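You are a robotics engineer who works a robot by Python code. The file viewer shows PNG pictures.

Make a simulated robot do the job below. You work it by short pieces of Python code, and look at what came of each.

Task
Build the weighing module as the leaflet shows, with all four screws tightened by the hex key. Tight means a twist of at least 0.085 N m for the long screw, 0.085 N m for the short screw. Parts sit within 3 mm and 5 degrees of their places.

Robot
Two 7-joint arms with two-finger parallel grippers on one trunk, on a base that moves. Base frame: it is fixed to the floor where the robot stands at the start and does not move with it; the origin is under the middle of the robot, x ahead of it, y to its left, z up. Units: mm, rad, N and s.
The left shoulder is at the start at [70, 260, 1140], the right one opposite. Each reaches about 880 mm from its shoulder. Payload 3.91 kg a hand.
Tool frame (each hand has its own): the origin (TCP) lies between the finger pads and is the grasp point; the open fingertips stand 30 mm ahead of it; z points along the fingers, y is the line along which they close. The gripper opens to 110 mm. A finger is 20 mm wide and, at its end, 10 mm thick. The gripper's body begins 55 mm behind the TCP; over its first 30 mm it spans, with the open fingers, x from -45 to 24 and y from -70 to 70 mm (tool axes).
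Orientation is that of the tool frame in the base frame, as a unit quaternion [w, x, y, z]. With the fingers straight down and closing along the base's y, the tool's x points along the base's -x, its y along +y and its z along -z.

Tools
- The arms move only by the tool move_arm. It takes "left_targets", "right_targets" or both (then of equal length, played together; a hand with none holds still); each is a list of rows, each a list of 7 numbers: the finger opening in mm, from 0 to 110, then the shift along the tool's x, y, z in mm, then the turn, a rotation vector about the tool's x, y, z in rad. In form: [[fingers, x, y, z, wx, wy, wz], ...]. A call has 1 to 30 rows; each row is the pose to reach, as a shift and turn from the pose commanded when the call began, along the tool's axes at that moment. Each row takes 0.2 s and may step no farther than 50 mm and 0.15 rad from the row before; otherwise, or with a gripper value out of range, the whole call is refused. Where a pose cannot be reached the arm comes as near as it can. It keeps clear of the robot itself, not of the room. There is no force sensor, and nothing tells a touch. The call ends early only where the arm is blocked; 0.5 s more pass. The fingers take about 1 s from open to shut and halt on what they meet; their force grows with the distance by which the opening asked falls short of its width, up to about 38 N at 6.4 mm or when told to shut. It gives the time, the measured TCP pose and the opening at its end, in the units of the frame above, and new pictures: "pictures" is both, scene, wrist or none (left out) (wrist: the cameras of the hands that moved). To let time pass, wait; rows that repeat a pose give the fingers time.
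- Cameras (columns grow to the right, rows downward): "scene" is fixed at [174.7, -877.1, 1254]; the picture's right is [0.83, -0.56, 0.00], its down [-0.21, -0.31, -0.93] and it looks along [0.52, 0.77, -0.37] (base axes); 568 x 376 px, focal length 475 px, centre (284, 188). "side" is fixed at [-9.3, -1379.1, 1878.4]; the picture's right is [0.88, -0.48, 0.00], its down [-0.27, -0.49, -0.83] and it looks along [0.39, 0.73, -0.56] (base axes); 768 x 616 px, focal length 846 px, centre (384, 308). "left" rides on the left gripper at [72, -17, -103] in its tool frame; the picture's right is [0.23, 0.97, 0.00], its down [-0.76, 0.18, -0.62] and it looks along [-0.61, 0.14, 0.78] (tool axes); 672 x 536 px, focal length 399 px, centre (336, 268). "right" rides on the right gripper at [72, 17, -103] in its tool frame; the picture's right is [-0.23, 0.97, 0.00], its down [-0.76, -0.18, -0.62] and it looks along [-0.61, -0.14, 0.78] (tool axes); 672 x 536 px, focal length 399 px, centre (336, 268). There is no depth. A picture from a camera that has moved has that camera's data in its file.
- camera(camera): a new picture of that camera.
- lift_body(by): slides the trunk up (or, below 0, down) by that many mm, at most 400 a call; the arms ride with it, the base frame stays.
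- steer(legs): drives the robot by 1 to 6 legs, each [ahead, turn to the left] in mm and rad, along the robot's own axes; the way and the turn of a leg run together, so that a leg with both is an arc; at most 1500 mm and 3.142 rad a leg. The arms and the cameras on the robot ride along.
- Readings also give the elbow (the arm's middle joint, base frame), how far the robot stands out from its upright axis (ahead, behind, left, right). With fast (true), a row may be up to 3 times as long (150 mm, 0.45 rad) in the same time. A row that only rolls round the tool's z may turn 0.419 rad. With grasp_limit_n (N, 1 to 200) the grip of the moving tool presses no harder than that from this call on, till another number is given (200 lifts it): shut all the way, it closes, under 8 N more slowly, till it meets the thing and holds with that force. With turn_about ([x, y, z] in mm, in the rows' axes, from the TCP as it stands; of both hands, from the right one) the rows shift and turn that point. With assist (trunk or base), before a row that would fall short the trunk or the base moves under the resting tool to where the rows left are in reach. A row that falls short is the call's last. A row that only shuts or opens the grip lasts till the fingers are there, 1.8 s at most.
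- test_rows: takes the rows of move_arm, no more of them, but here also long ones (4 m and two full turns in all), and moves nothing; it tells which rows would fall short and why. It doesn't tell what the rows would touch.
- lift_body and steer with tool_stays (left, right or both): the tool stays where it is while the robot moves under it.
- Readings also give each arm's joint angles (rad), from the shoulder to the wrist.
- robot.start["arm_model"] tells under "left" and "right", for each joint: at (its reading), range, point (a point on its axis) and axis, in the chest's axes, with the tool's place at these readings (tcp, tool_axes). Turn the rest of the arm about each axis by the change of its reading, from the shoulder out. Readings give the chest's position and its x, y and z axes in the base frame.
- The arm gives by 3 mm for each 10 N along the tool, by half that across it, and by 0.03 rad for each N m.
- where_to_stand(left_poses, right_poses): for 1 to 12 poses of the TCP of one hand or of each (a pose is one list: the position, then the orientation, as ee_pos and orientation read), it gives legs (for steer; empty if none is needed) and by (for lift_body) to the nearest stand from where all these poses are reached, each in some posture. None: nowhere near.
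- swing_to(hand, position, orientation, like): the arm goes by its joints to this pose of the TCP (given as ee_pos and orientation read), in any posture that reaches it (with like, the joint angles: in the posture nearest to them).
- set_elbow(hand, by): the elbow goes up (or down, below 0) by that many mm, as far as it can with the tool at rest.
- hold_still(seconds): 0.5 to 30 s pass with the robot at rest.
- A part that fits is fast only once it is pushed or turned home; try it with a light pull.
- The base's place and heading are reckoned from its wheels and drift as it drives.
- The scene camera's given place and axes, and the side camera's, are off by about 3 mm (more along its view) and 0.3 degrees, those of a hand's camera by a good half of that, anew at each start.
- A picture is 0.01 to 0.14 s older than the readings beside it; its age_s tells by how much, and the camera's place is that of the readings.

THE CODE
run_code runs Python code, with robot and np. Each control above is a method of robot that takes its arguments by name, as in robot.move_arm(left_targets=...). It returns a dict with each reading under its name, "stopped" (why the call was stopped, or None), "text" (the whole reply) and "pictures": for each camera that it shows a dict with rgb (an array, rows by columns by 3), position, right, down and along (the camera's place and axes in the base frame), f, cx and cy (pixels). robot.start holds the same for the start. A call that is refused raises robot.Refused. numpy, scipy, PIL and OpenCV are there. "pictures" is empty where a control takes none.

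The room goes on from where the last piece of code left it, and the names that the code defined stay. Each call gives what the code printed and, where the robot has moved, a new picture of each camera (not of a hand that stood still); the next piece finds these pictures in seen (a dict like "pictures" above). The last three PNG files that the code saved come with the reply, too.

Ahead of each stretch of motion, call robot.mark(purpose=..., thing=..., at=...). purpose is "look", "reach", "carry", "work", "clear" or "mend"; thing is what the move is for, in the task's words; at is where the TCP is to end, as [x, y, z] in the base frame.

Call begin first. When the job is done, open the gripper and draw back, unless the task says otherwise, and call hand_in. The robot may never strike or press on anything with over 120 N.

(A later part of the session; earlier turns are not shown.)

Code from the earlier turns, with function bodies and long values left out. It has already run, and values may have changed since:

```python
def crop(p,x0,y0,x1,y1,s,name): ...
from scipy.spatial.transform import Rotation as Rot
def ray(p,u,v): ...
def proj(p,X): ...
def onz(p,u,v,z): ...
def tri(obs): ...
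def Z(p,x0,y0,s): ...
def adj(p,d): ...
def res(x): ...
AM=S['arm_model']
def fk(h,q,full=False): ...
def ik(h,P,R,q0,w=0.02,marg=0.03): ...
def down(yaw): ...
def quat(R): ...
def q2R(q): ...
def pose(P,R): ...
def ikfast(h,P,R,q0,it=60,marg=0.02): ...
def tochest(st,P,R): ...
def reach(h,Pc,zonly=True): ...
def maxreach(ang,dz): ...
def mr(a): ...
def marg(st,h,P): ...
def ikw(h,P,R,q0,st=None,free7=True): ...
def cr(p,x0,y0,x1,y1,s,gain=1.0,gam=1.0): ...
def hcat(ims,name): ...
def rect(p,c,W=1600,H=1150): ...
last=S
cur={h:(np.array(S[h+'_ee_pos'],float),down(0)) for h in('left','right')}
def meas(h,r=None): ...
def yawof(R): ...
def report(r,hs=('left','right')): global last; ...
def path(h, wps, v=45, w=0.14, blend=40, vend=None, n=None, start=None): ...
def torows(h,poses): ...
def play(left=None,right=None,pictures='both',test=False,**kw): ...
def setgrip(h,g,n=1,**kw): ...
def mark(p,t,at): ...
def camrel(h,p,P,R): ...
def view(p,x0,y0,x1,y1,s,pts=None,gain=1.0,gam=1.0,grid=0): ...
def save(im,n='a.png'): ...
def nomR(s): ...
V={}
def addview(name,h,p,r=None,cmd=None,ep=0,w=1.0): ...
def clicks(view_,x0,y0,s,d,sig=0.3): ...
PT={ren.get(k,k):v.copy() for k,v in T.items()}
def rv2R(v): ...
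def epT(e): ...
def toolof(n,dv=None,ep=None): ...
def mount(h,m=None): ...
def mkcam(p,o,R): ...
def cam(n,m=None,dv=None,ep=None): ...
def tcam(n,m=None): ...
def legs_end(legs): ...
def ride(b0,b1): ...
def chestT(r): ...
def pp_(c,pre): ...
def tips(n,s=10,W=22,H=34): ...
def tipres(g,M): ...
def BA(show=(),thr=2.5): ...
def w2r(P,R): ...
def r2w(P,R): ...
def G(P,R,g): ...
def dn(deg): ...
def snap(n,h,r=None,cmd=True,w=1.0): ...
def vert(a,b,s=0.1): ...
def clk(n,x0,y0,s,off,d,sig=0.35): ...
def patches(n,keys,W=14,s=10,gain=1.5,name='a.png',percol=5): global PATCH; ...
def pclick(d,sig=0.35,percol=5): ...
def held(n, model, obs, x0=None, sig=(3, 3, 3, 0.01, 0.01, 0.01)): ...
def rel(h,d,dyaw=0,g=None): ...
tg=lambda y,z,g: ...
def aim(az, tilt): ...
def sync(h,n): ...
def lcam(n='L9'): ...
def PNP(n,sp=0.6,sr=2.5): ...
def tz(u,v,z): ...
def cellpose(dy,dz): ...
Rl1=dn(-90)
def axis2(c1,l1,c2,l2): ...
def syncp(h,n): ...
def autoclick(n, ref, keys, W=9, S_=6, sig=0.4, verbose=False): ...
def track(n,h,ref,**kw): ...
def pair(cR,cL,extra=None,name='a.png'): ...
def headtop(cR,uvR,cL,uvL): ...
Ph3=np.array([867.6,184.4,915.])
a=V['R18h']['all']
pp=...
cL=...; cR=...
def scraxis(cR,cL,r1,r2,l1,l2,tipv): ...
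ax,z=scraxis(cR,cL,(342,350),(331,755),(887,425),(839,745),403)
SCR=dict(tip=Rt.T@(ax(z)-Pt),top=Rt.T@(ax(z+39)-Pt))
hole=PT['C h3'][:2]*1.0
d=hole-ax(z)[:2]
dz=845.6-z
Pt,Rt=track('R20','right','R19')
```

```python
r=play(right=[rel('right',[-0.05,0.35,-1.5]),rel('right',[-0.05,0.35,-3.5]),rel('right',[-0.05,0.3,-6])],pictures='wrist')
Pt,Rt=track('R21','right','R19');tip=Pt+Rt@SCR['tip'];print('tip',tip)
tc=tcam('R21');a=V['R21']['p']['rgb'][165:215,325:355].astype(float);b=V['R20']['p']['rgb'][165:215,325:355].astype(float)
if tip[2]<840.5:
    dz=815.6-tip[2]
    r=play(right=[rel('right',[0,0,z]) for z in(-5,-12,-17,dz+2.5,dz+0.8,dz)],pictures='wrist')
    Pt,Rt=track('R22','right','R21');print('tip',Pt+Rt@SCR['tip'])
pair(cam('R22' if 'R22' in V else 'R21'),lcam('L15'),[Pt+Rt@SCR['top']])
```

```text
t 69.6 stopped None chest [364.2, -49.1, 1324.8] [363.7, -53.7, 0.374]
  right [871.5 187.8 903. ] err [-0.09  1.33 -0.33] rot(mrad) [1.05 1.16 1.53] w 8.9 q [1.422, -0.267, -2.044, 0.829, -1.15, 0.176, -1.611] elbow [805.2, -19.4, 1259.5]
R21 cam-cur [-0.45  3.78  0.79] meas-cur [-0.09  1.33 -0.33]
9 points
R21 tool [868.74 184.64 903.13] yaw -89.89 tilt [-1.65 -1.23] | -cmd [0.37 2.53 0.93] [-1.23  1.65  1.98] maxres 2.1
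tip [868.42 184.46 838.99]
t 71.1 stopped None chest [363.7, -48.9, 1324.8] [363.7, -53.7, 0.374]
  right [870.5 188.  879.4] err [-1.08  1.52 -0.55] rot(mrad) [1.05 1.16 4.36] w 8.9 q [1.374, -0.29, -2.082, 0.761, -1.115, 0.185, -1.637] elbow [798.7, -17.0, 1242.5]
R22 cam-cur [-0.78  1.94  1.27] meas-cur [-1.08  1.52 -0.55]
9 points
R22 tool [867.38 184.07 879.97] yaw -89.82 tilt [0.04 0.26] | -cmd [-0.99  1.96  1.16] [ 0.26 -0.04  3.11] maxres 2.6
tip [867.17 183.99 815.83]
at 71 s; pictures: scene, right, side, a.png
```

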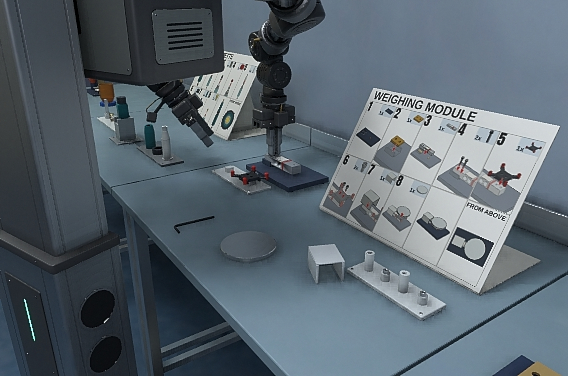

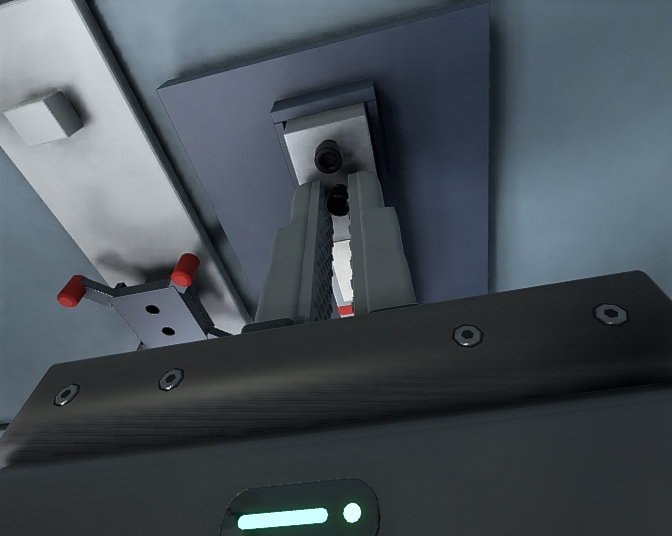

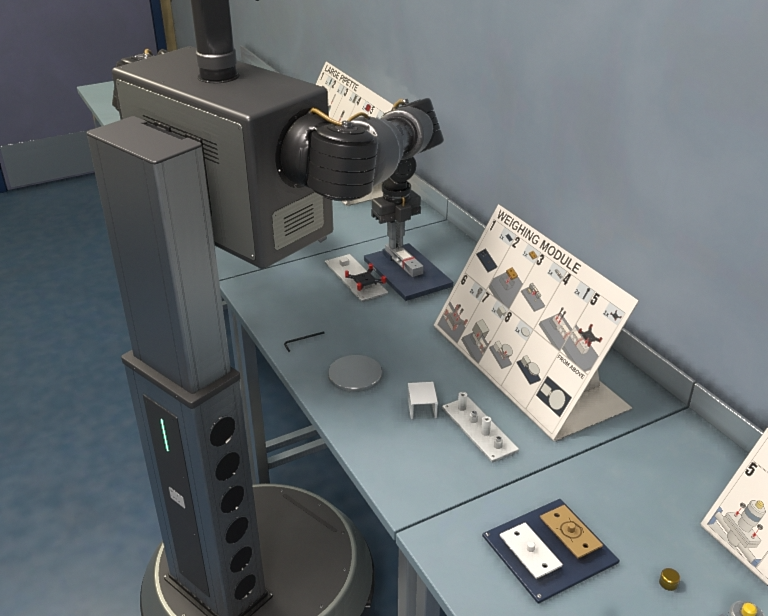

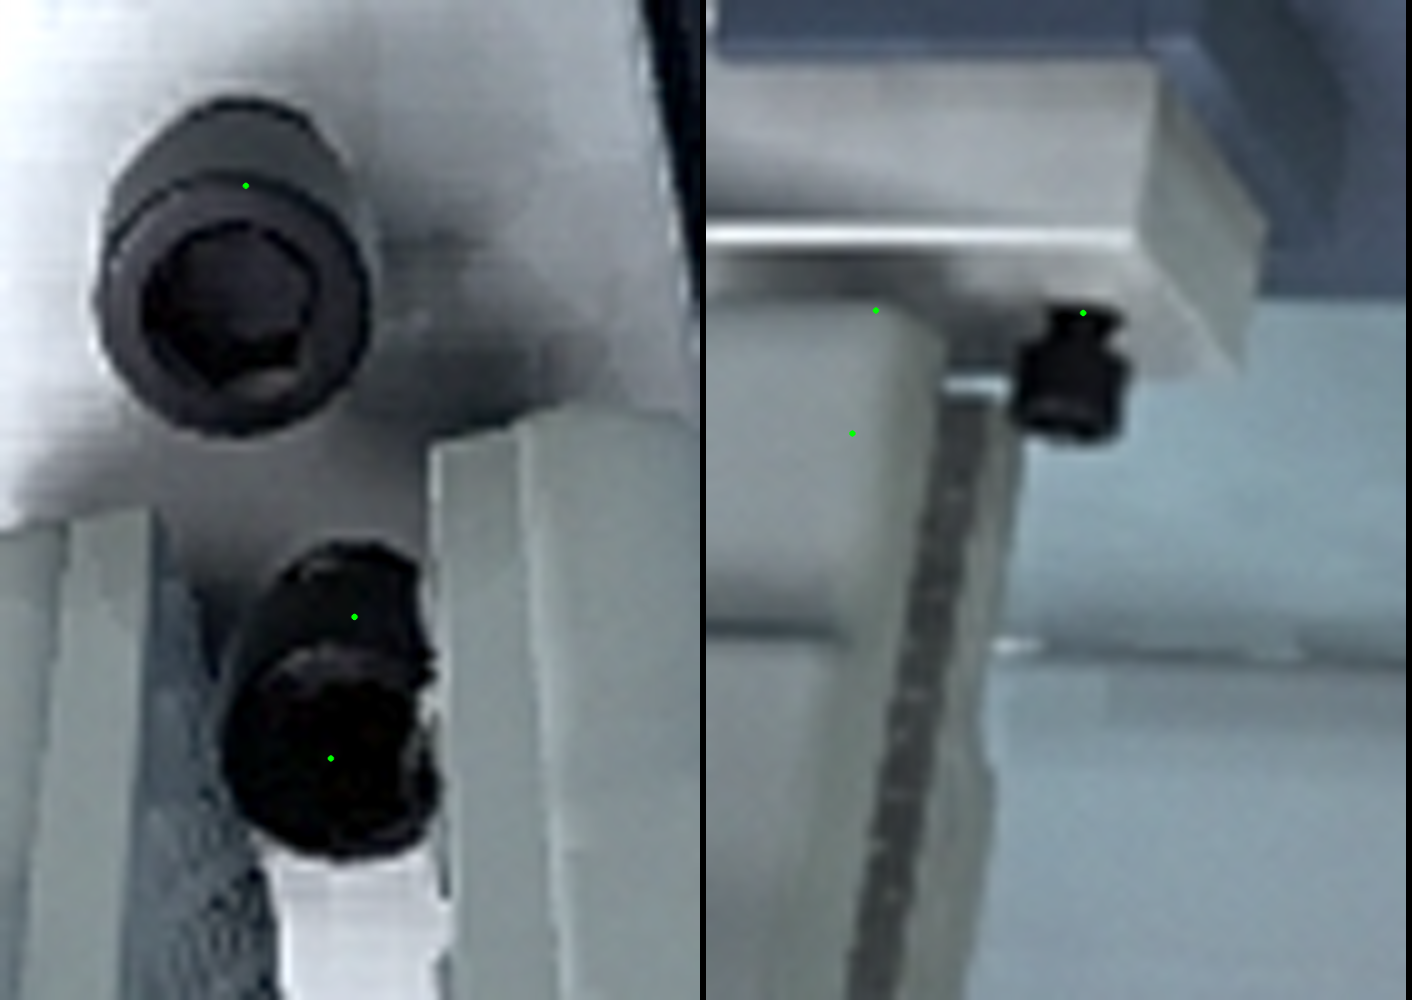

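```python
def stand():
    A,c=chestT(last);return (c[0],c[1],np.arctan2(A[1,0],A[0,0]),c[2])
def ikm(h,P,R,q0,st=None):
    st=st or stand();Pc,Rc_=tochest(st,*w2r(P,R))
    q,e=ikfast(h,Pc,Rc_,q0,it=80,marg=0.12);rg=np.array(AM[h]['range'])
    el=fk(h,q,True)[2][3];Rz=Rot.from_euler('z',st[2]).as_matrix()
    return q,round(e,4),Rz@el+[st[0],st[1],st[3]]
qR=np.array(last['right_joint angles']);qL=np.array(last['left_joint angles'])
ku=np.array([np.cos(np.radians(-3.9)),np.sin(np.radians(-3.9)),0]);kbend=PT['keytip']-93*ku
Pk=kbend+55*ku;Pk[2]=828.8;Rk=dn(-3.9)
print(ikm('right',Pk,Rk,qR),ikm('right',Pk+[0,0,50],Rk,qR))
def hand_over(Pb,az,a):
    # key axis u tilted by a from straight down toward azimuth az; bend at Pb
    hz=np.array([np.cos(np.radians(az)),np.sin(np.radians(az)),0]);a=np.radians(a)
    u=hz*np.sin(a)-np.array([0,0,np.cos(a)]);az_=-hz*np.cos(a)-np.array([0,0,np.sin(a)])
    RB=np.array([np.cross(az_,u),az_,u]).T;RA=np.array([-u,np.cross(az_,-u),az_]).T
    return (Pb+55*u-27.5*az_,RA),(Pb-3*u,RB)
for Pb in([730,70,980],[760,90,1000],[700,60,950]):
  for az in(-70,-90,-110):
    for a in(35,50):
        A_,B_=hand_over(np.array(Pb,float),az,a)
        ra=ikm('right',*A_,qR);rb=ikm('left',*B_,qL)
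        print(Pb,az,a,'R',ra[0],ra[1],ra[2].round(),'L',rb[0],rb[1],rb[2].round())
```

```text
(array([ 1.18, -0.28, -2.26,  2.02, -1.21, -0.59, -1.95]), np.float64(0.0), array([ 776.97,  -29.09, 1170.48])) (array([ 1.24, -0.28, -2.14,  2.17, -1.35, -0.52, -1.8 ]), np.float64(0.0092), array([ 785.31,  -23.46, 1195.08]))
[730, 70, 980] -70 35 R [ 1.12  0.78 -1.81  2.05 -0.32 -0.06 -2.2 ] 0.0008 [ 852. -399. 1191.] L [ 0.9   0.32 -1.12  2.   -1.35 -0.42  2.88] 0.0254 [ 578.  413. 1108.]
[730, 70, 980] -70 50 R [ 1.29  0.69 -1.82  2.15 -0.6  -0.24 -1.94] 0.0 [ 879. -361. 1231.] L [ 1.2   0.51 -1.74  2.05 -0.5  -0.24  2.76] 0.0 [ 576.  482. 1196.]
[730, 70, 980] -90 35 R [ 0.92  0.81 -1.75  2.23 -0.12 -0.5  -2.17] 0.0001 [ 822. -421. 1150.] L [ 1.39  0.32 -1.78  1.92 -0.81 -0.01  2.72] 0.0 [ 637.  436. 1253.]
[730, 70, 980] -90 50 R [ 1.18  0.69 -1.78  2.32 -0.6  -0.66 -1.65] 0.0001 [ 868. -364. 1199.] L [ 1.27  0.44 -1.75  1.88 -0.62  0.14  2.54] 0.0 [ 600.  467. 1216.]
[730, 70, 980] -110 35 R [ 0.48  0.72 -1.49  2.34  0.22 -0.92 -2.51] 0.0006 [ 740. -424. 1056.] L [ 1.43  0.24 -1.8   1.76 -0.9   0.25  2.39] 0.0 [ 657.  410. 1267.]
[730, 70, 980] -110 50 R [ 1.51  0.33 -2.45  2.39 -0.01 -1.11 -1.31] 0.0211 [ 899. -232. 1278.] L [ 1.35  0.31 -1.79  1.67 -0.78  0.46  2.27] 0.0 [ 636.  431. 1236.]
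[760, 90, 1000] -70 35 R [ 1.18  0.74 -1.78  1.99 -0.37  0.   -2.13] 0.0 [ 864. -382. 1206.] L [ 1.    0.33 -1.12  1.94 -1.35 -0.32  2.88] 0.0067 [ 594.  424. 1138.]
[760, 90, 1000] -70 50 R [ 1.35  0.66 -1.79  2.07 -0.64 -0.14 -1.9 ] 0.0 [ 887. -346. 1249.] L [ 1.27  0.52 -1.71  1.99 -0.54 -0.13  2.78] 0.0 [ 579.  488. 1218.]
[760, 90, 1000] -90 35 R [ 1.04  0.78 -1.75  2.19 -0.2  -0.46 -2.04] 0.0 [ 843. -402. 1172.] L [ 1.44  0.34 -1.75  1.84 -0.84  0.1   2.68] 0.0 [ 637.  442. 1272.]
[760, 90, 1000] -90 50 R [ 1.27  0.66 -1.76  2.25 -0.65 -0.56 -1.57] 0.0001 [ 880. -348. 1226.] L [ 1.33  0.45 -1.72  1.8  -0.66  0.24  2.54] 0.0 [ 604.  470. 1235.]
[760, 90, 1000] -110 35 R [ 0.73  0.71 -1.59  2.32  0.06 -0.94 -2.22] 0.0007 [ 794. -398. 1094.] L [ 1.48  0.24 -1.79  1.67 -0.93  0.35  2.33] 0.0001 [ 659.  412. 1286.]
[760, 90, 1000] -110 50 R [ 1.28  0.49 -1.8   2.37 -0.88 -0.98 -0.95] 0.0003 [ 887. -284. 1217.] L [ 1.4   0.31 -1.78  1.57 -0.82  0.57  2.23] 0.0001 [ 642.  430. 1256.]
[700, 60, 950] -70 35 R [ 1.03  0.78 -1.85  2.06 -0.25 -0.11 -2.29] 0.0 [ 840. -403. 1168.] L [ 0.8   0.32 -1.13  2.06 -1.35 -0.52  2.88] 0.0099 [ 556.  405. 1079.]
[700, 60, 950] -70 50 R [ 1.2   0.69 -1.86  2.17 -0.54 -0.33 -2.01] 0.0001 [ 869. -365. 1204.] L [ 1.12  0.51 -1.78  2.08 -0.44 -0.32  2.68] 0.0 [ 562.  479. 1168.]
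[700, 60, 950] -90 35 R [ 0.79  0.81 -1.78  2.22 -0.   -0.52 -2.33] 0.0 [ 799. -429. 1122.] L [ 1.32  0.33 -1.81  1.97 -0.78 -0.12  2.7 ] 0.0 [ 631.  434. 1225.]
[700, 60, 950] -90 50 R [ 1.04  0.7  -1.79  2.32 -0.49 -0.75 -1.8 ] 0.0 [ 848. -375. 1162.] L [ 1.2   0.45 -1.78  1.92 -0.58  0.05  2.5 ] 0.0 [ 590.  465. 1191.]
[700, 60, 950] -110 35 R [ 0.34  0.7  -1.53  2.31  0.43 -0.85 -2.76] 0.0 [ 700. -433. 1034.] L [ 1.36  0.24 -1.83  1.82 -0.87  0.14  2.4 ] 0.0 [ 651.  410. 1241.]
[700, 60, 950] -110 50 R [ 1.09  0.54 -2.12  2.39 -0.   -1.2  -1.76] 0.0093 [ 858. -321. 1154.] L [ 1.28  0.32 -1.82  1.73 -0.74  0.37  2.26] 0.0 [ 627.  432. 1212.]
at 71 s; pictures: none, as the robot has not moved
```

```python
mark('clear','long screw',rel('right',[0,-10,30])[0])
r=play(right=[rel('right',[0,0,0],0,20),rel('right',[0,0,0],0,24),rel('right',[0,0,6],0,24),rel('right',[-1,-3,20],0,24),rel('right',[-2,-5,26],0,24)],pictures='wrist')
Pt,Rt=track('R23','right','R21');track('L16','left','L11')
cR=cam('R23');cL=cam('L16')
X=np.array([[867.55,y,853.6] for y in(184.4,202.4)])
hcat([view(cR,295,90,365,190,10,proj(cR,X),gain=3,gam=0.7),view(cL,280,205,350,305,10,proj(cL,X),gain=1.4)],'a.png')
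OFFR=np.array([-0.3,1.2,0.5])
pp=path('right',[G([800,130,915],dn(-70),24),G(Pk+[25,0,45]-OFFR,Rk,24),G(Pk+[0,0,22]-OFFR,Rk,24)],v=45,blend=40)
play(right=pp,test=True)
```

```text
t 73.0 stopped None chest [364.1, -48.9, 1324.8] [363.7, -53.7, 0.374]
  right [870.8 183.5 906.1] err [1.18 2.04 0.16] rot(mrad) [-0.36 -0.26  1.53] w 24.2 q [1.431, -0.243, -2.028, 0.883, -1.154, 0.154, -1.588] elbow [811.0, -31.8, 1261.4]
R23 cam-cur [1.26 2.19 1.7 ] meas-cur [1.18 2.04 0.16]
9 points
R23 tool [866.81 179.94 905.8 ] yaw -89.87 tilt [-1.67  0.06] | -cmd [0.44 2.83 0.98] [0.07 1.67 2.33] maxres 2.4
L16 cam-cur [-0.32 -1.48  1.68] meas-cur [-0.02  0.68  0.49]
13 points
L16 tool [701.32 274.02 917.57] yaw -26.96 tilt [ 514.24 -258.07] | -cmd [-0.21 -0.3   0.48] [-1.13 -0.59  0.25] maxres 2.4
13 rows: every row is in reach
at 73 s; pictures: scene, right, side, a.png
```

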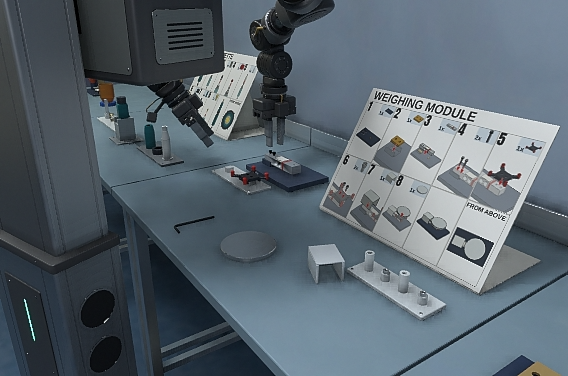

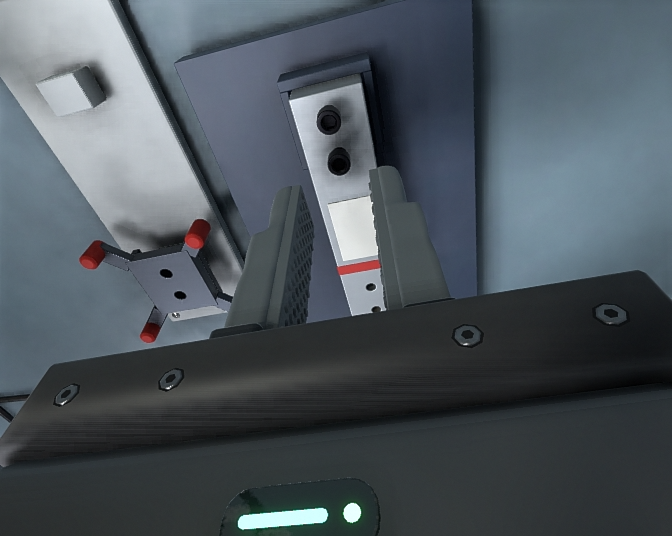

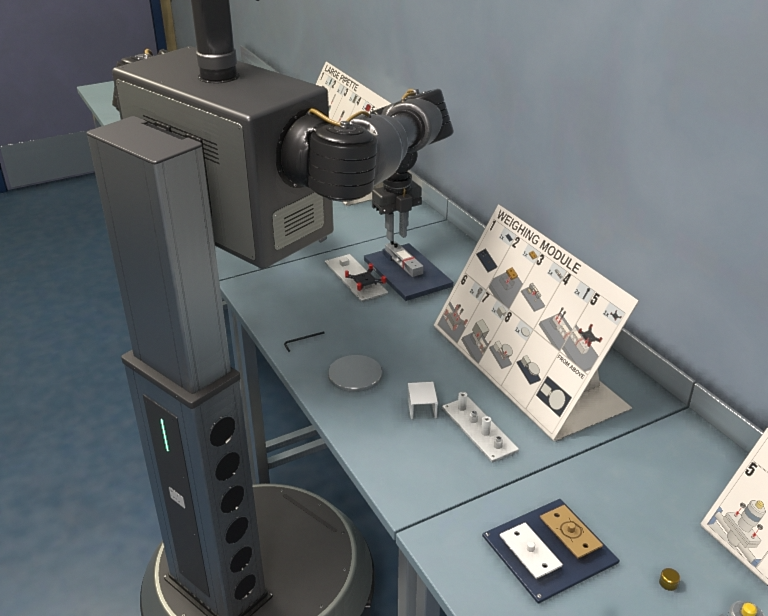

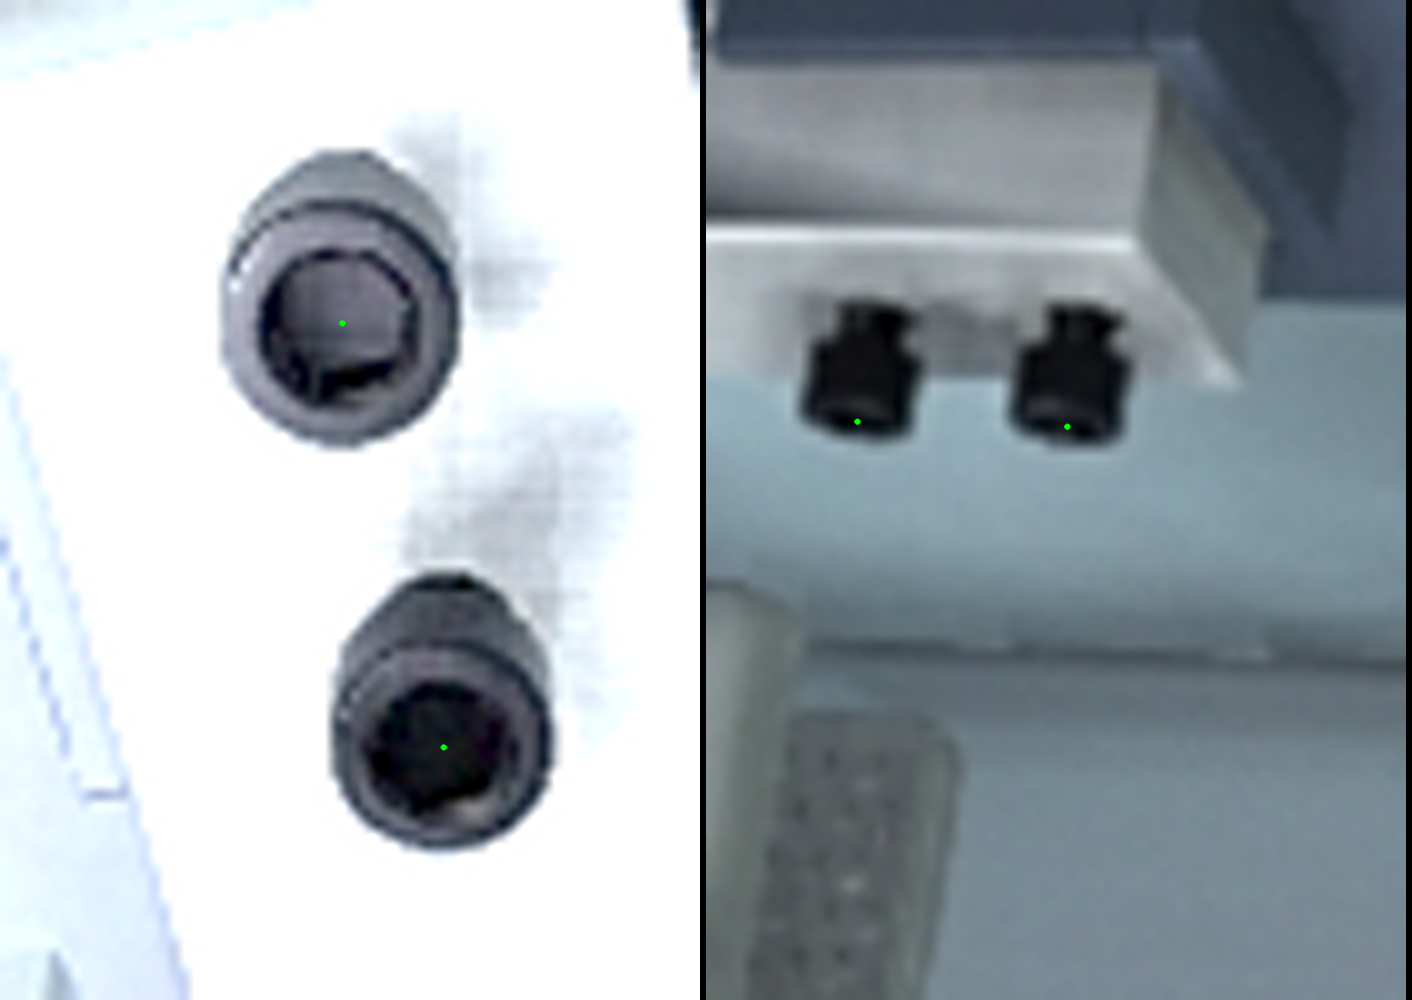

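```python
mark('reach','hex key',w2r(Pk,Rk)[0])
r=play(right=pp)
snap('R24','right',cmd=False);cR=cam('R24')
save(view(cR,190,0,420,330,4.5,pp_(cR,('key',)),gain=2,gam=0.8),'a.png')
```

```text
t 76.1 stopped None chest [363.2, -49.6, 1323.8] [363.7, -53.7, 0.374]
  right [553.8   6.8 850.3] err [-0.56  1.5  -1.15] rot(mrad) [-0.36 -0.26  1.13] w 24.2 q [1.243, -0.312, -2.246, 2.087, -1.216, -0.548, -1.871] elbow [777.5, -16.3, 1189.9]
R24 cam-cur [-1.34  1.75  0.43] meas-cur [-0.56  1.5  -1.15]
at 76 s; pictures: scene, right, side, a.png
```

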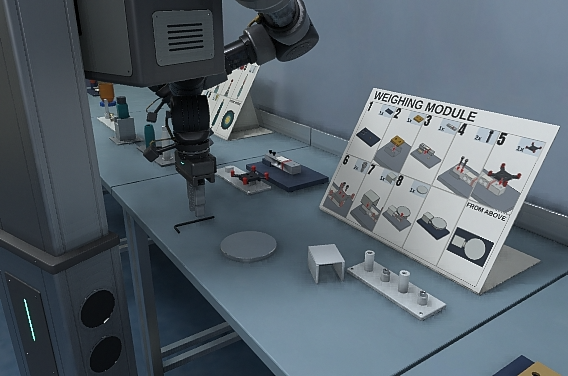

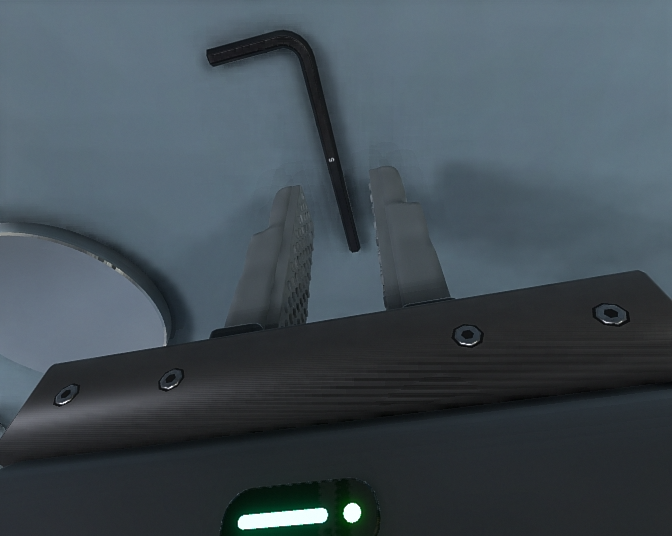

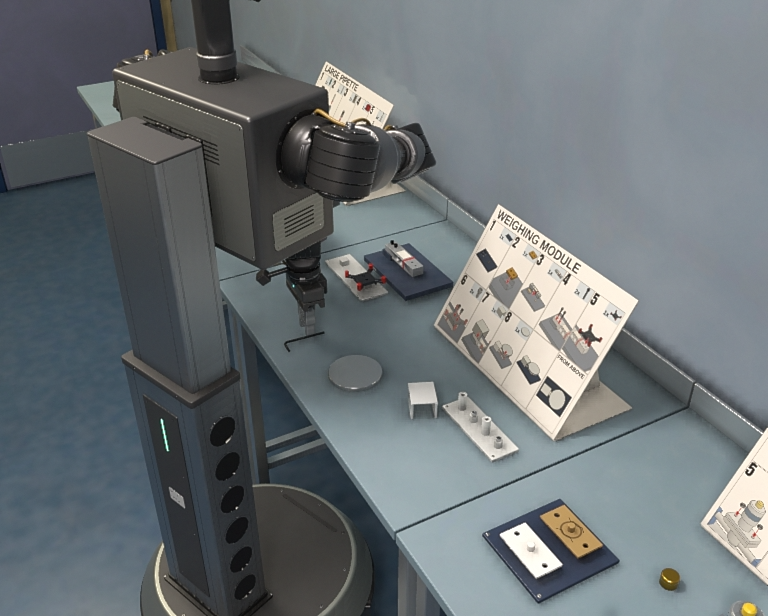

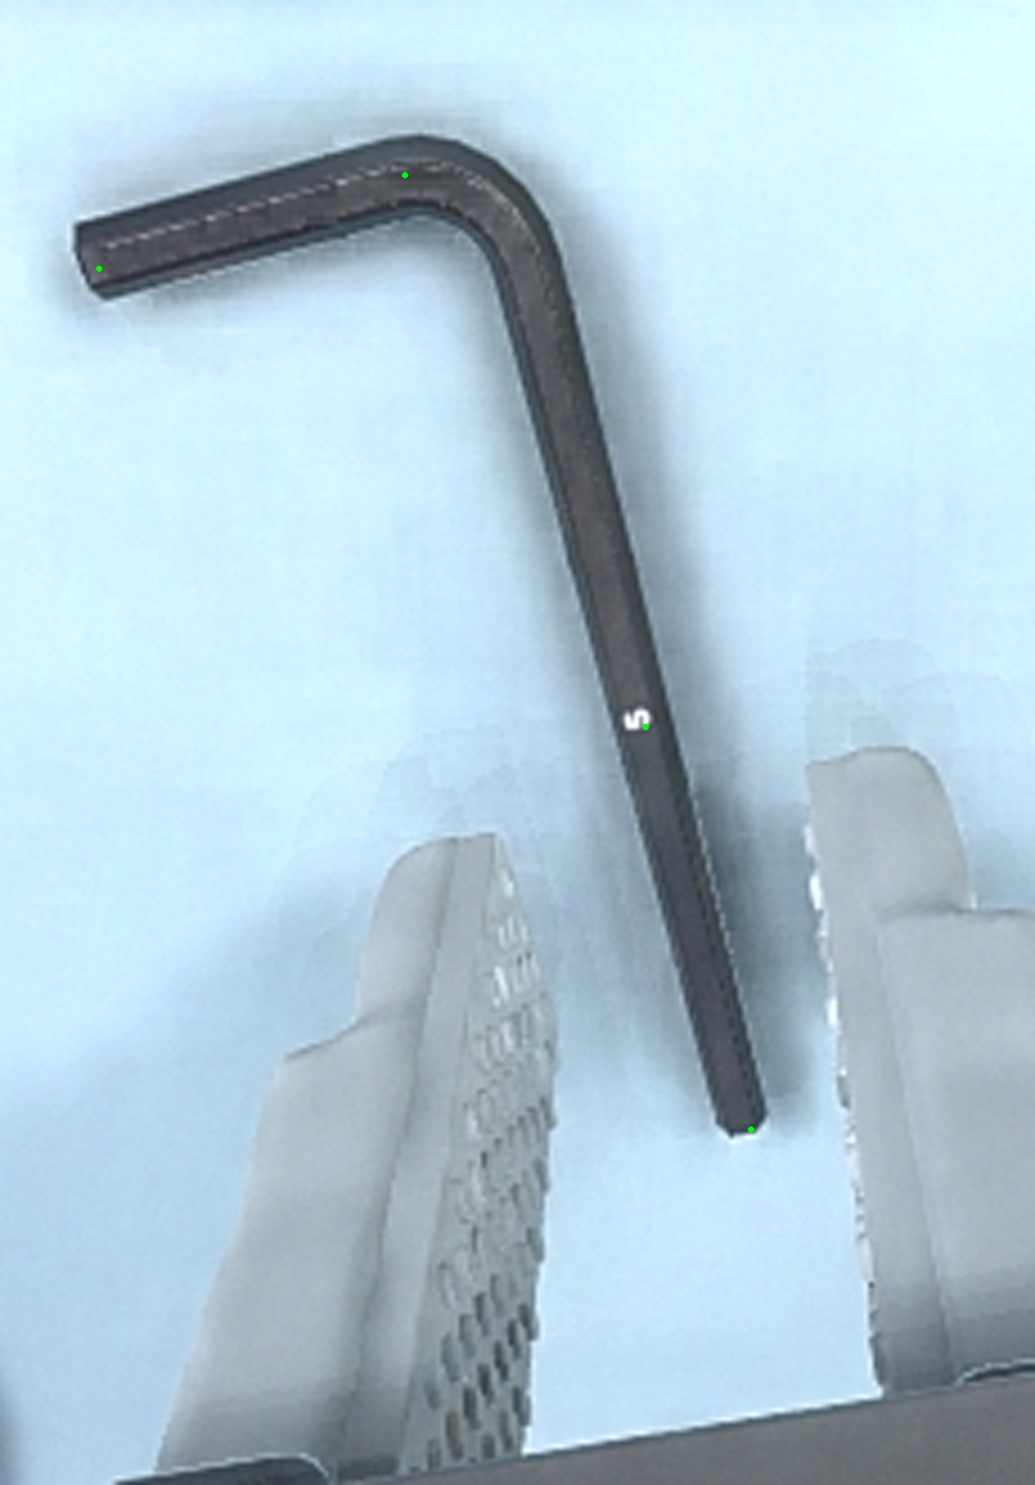

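```python
clk('R24',190,0,4.5,0,{'keymark':(637,719),'keytip':(742,1119),'keyshort':(86,259)},0.4)
BA(('key','C h'))
Pt,Rt=PNP('R24');cR=cam('R24')
zc=PT['keymark'][2]-2.5
for nm,(a,b) in {'long a':(538,300),'long b':(742,1119),'short a':(86,259),'short b':(380,181)}.items():
    X=onz(cR,190+a/4.5,b/4.5,zc);print(nm,X,Rt.T@(X-Pt))
save(view(cR,0,205,200,385,6,None,gain=1.6),'a.png')
c4=cam('R4');save(view(c4,125,165,285,300,7,None,gain=1.0),'b.png')
```

```text
big L0 pk FNlow [ 0.11 -1.3 ]
  big L3 sp4 [-0.18  0.95]
  big R17 pk BFo [-0.   -1.16]
chi2 592 n 1487 par 495
left [ 0.21  0.64  2.15 -1.9   2.11 -0.49] +- [0.21 0.15 0.3  0.94 0.78 0.69]
right [ 0.89 -1.12 -2.29 -0.76 -1.55 -2.03] +- [0.21 0.18 0.32 0.99 1.02 0.74]
ep 1 [-4.26 -3.14 -1.06 -1.18 -0.08 -7.31]
C h1 [868.04  88.17 843.73] +- [0.44 0.53 0.58]
C h2 [867.98 105.86 843.7 ] +- [0.45 0.51 0.58]
C h3 [867.88 184.72 843.72] +- [0.46 0.44 0.53]
C h4 [867.79 202.68 843.7 ] +- [0.46 0.43 0.53]
keymark [540.33   4.79 803.01] +- [0.35 0.39 0.61]
keyshort [493.01 -25.35 800.32] +- [0.38 0.44 0.69]
keytip [587.41   1.81 800.63] +- [0.35 0.37 0.55]
R24 tool [549.72   5.52 850.32] yaw -3.88 tilt [ 0.94 -0.83] | -cmd [-0.43  1.93 -0.06] [-0.01 -1.13  0.65] maxres 0.5
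long a [505.99   7.37 800.51] [43.8  -1.08 49.76]
long b [587.36   1.78 800.51] [-37.76  -1.15  49.84]
short a [492.99 -25.31 800.51] [ 54.56 -34.57  49.77]
short b [494.71  -1.37 800.51] [ 54.46 -10.57  49.76]
at 76 s; pictures: a.png, b.png
```

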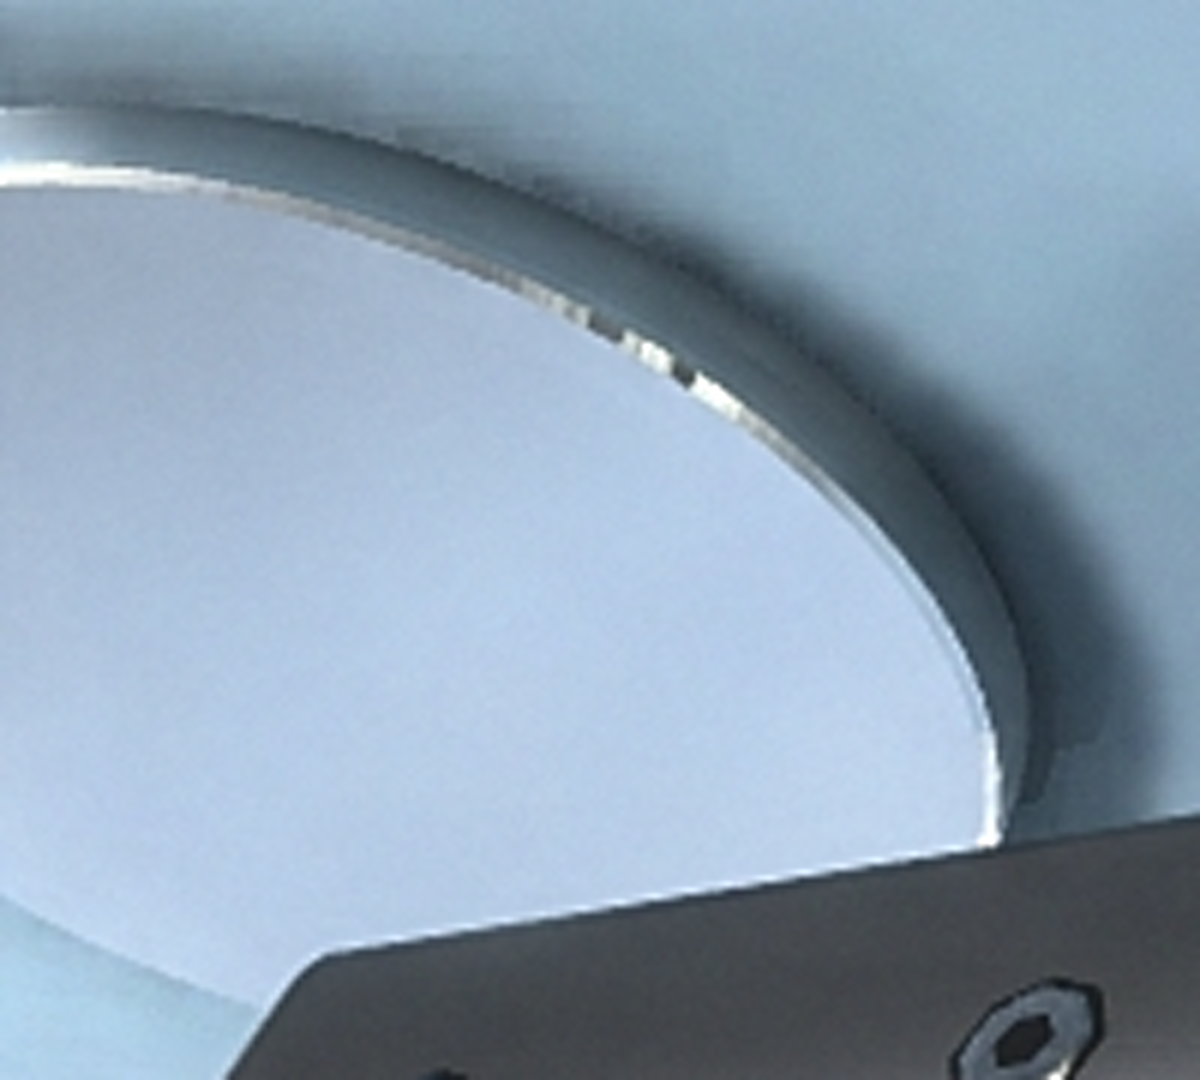

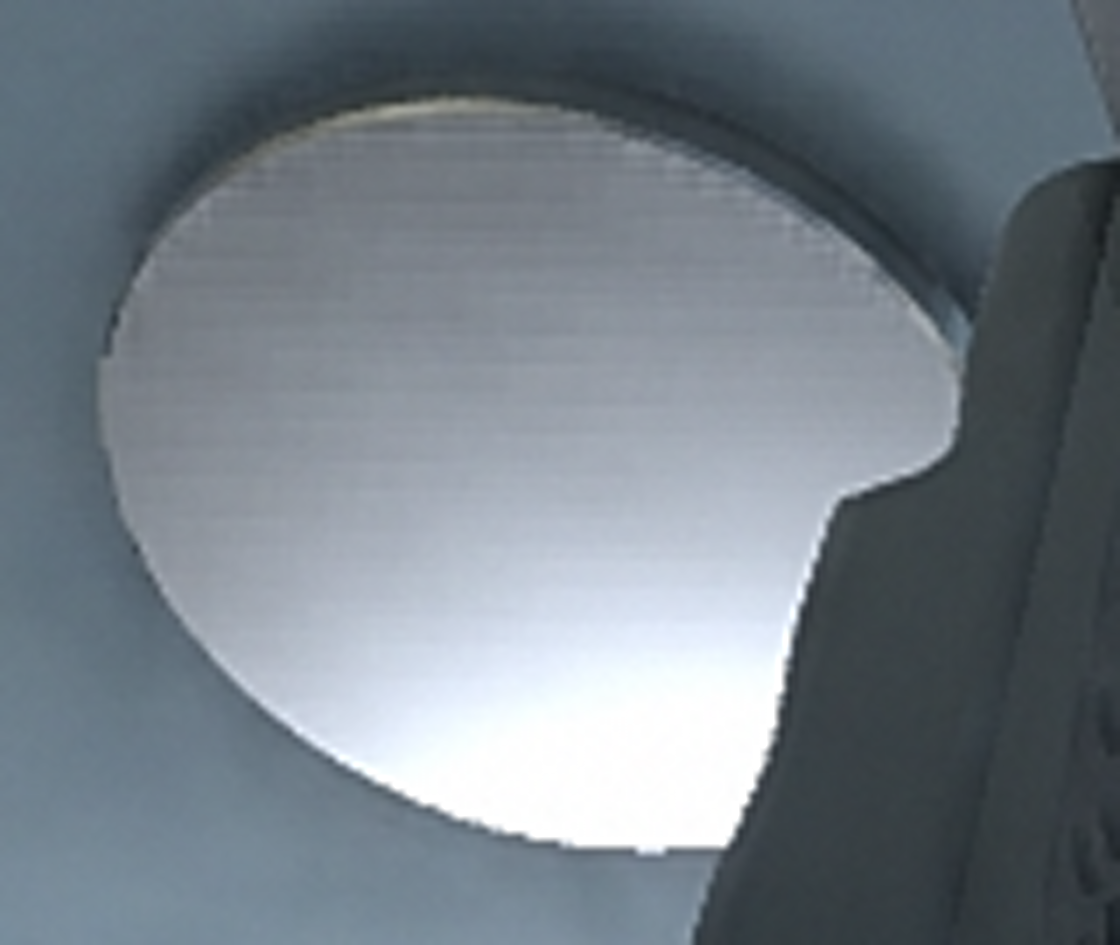

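```python
KEY0=dict(P=Pt.copy(),R=Rt.copy(),cur=(cur['right'][0].copy(),cur['right'][1].copy()))
d=[-0.1,-1.0]
r=play(right=[rel('right',d+[-8],0,18),rel('right',d+[-16],0,16),rel('right',d+[-20.3],0,16),rel('right',d+[-21.7],0,16)],pictures='wrist')
snap('R25','right',cmd=False);cR=cam('R25')
save(view(cR,170,0,420,330,4,pp_(cR,('keym','keyt','keys')),gain=2,gam=0.8),'a.png')
```

```text
t 77.2 stopped None chest [363.3, -49.1, 1324.3] [363.7, -53.7, 0.374]
  right [553.6   5.  831.3] err [-0.66  0.68  1.55] rot(mrad) [-0.43 -2.26  1.13] w 16.1 q [1.161, -0.265, -2.239, 2.023, -1.239, -0.592, -1.957] elbow [778.4, -34.0, 1164.5]
R25 cam-cur [0.29 1.2  0.66] meas-cur [-0.66  0.68  1.55]
at 77 s; pictures: scene, right, side, a.png
```

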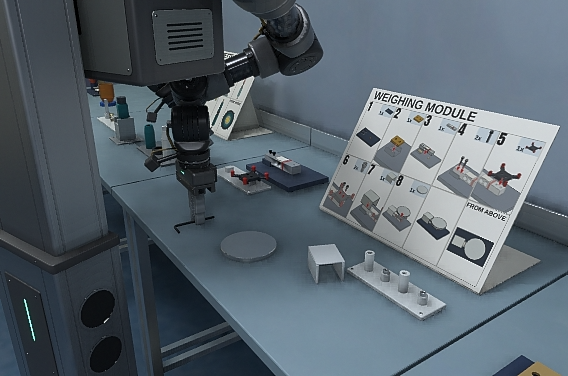

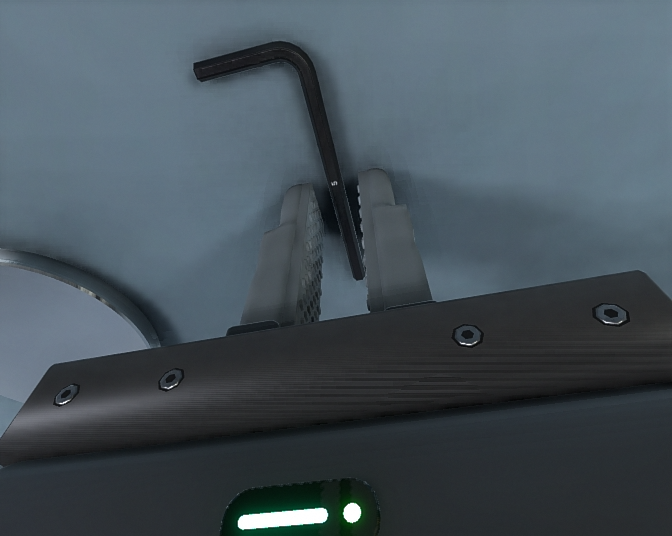

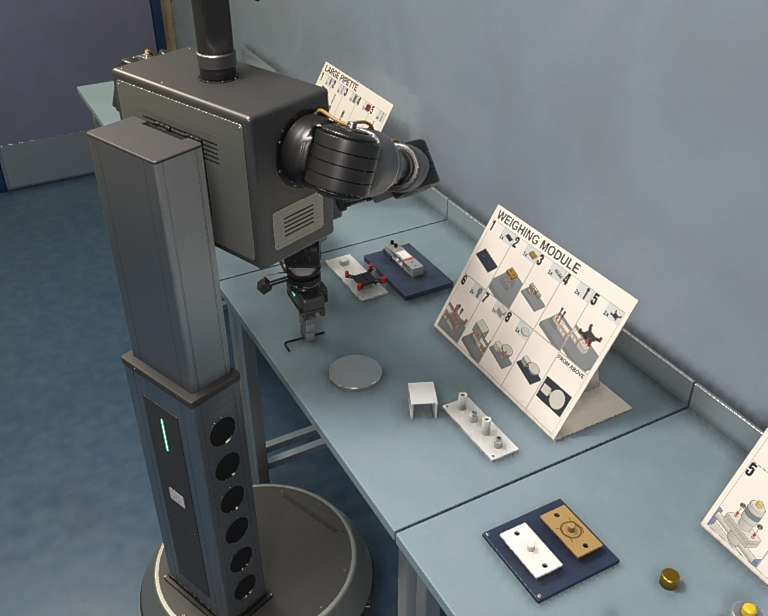

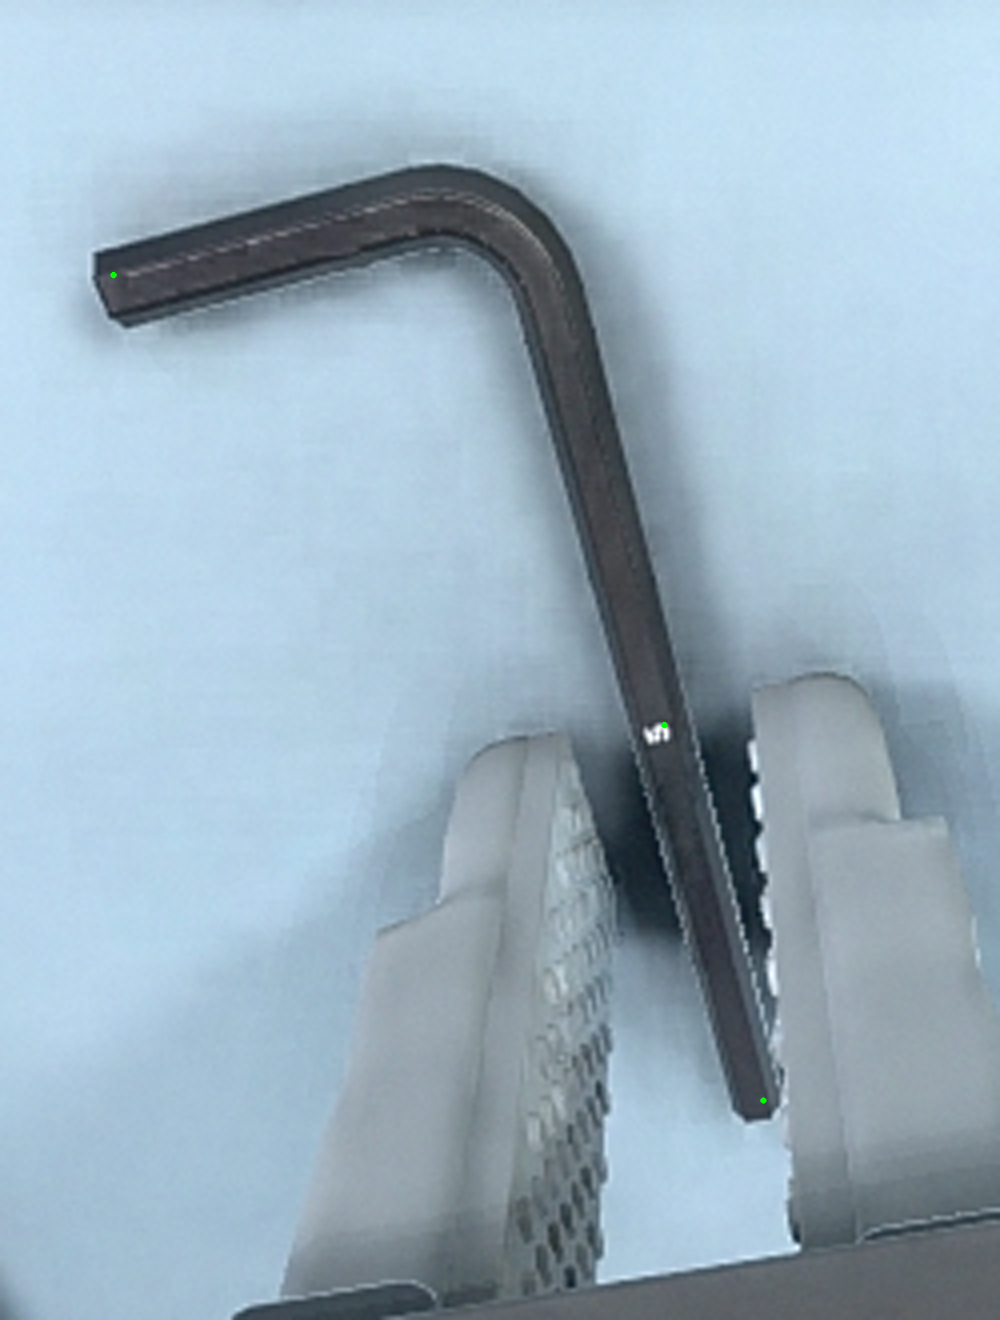

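```python
clk('R25',170,0,4,0,{'keymark':(657,733),'keytip':(756,1105),'keyshort':(106,286)},0.35)
Pt,Rt=PNP('R25',1.2,2)
for k in('keymark','keytip','keyshort'): print(k,Rt.T@(PT[k]-Pt))
```

```text
R25 tool [549.33   4.45 829.82] yaw -3.8 tilt [ 1.29 -2.08] | -cmd [-0.71  1.85  1.15] [-1.27 -1.48  2.09] maxres 0.5
keymark [ 9.04 -0.2  26.79]
keytip [-38.13  -0.05  29.24]
keyshort [ 54.26 -33.41  29.49]
at 77 s; pictures: none, as the robot has not moved
```

```python
a=rel('right',[0,0,-1.5],0,14)
r=play(right=[a,a,(a[0],a[1],0)],pictures='wrist')
if last['right_gripper_width']>7: r=setgrip('right',0,pictures='wrist')
snap('R26','right',cmd=False);cR=cam('R26')
KEY0['grasp']=(cur['right'][0].copy(),cur['right'][1].copy())
save(view(cR,170,0,420,330,4,pp_(cR,('keym','keyt','keys')),gain=2,gam=0.8),'a.png')
```

```text
t 78.2 stopped None chest [363.4, -49.2, 1324.3] [363.7, -53.7, 0.374]
  right [553.8   5.  831.1] err [-0.46  0.68  2.85] rot(mrad) [-0.43 -2.26  1.13] w 4.7 q [1.161, -0.265, -2.239, 2.023, -1.239, -0.592, -1.957] elbow [778.4, -34.0, 1164.5]
R26 cam-cur [0.45 1.25 2.02] meas-cur [-0.46  0.68  2.85]
at 78 s; pictures: scene, right, side, a.png
```

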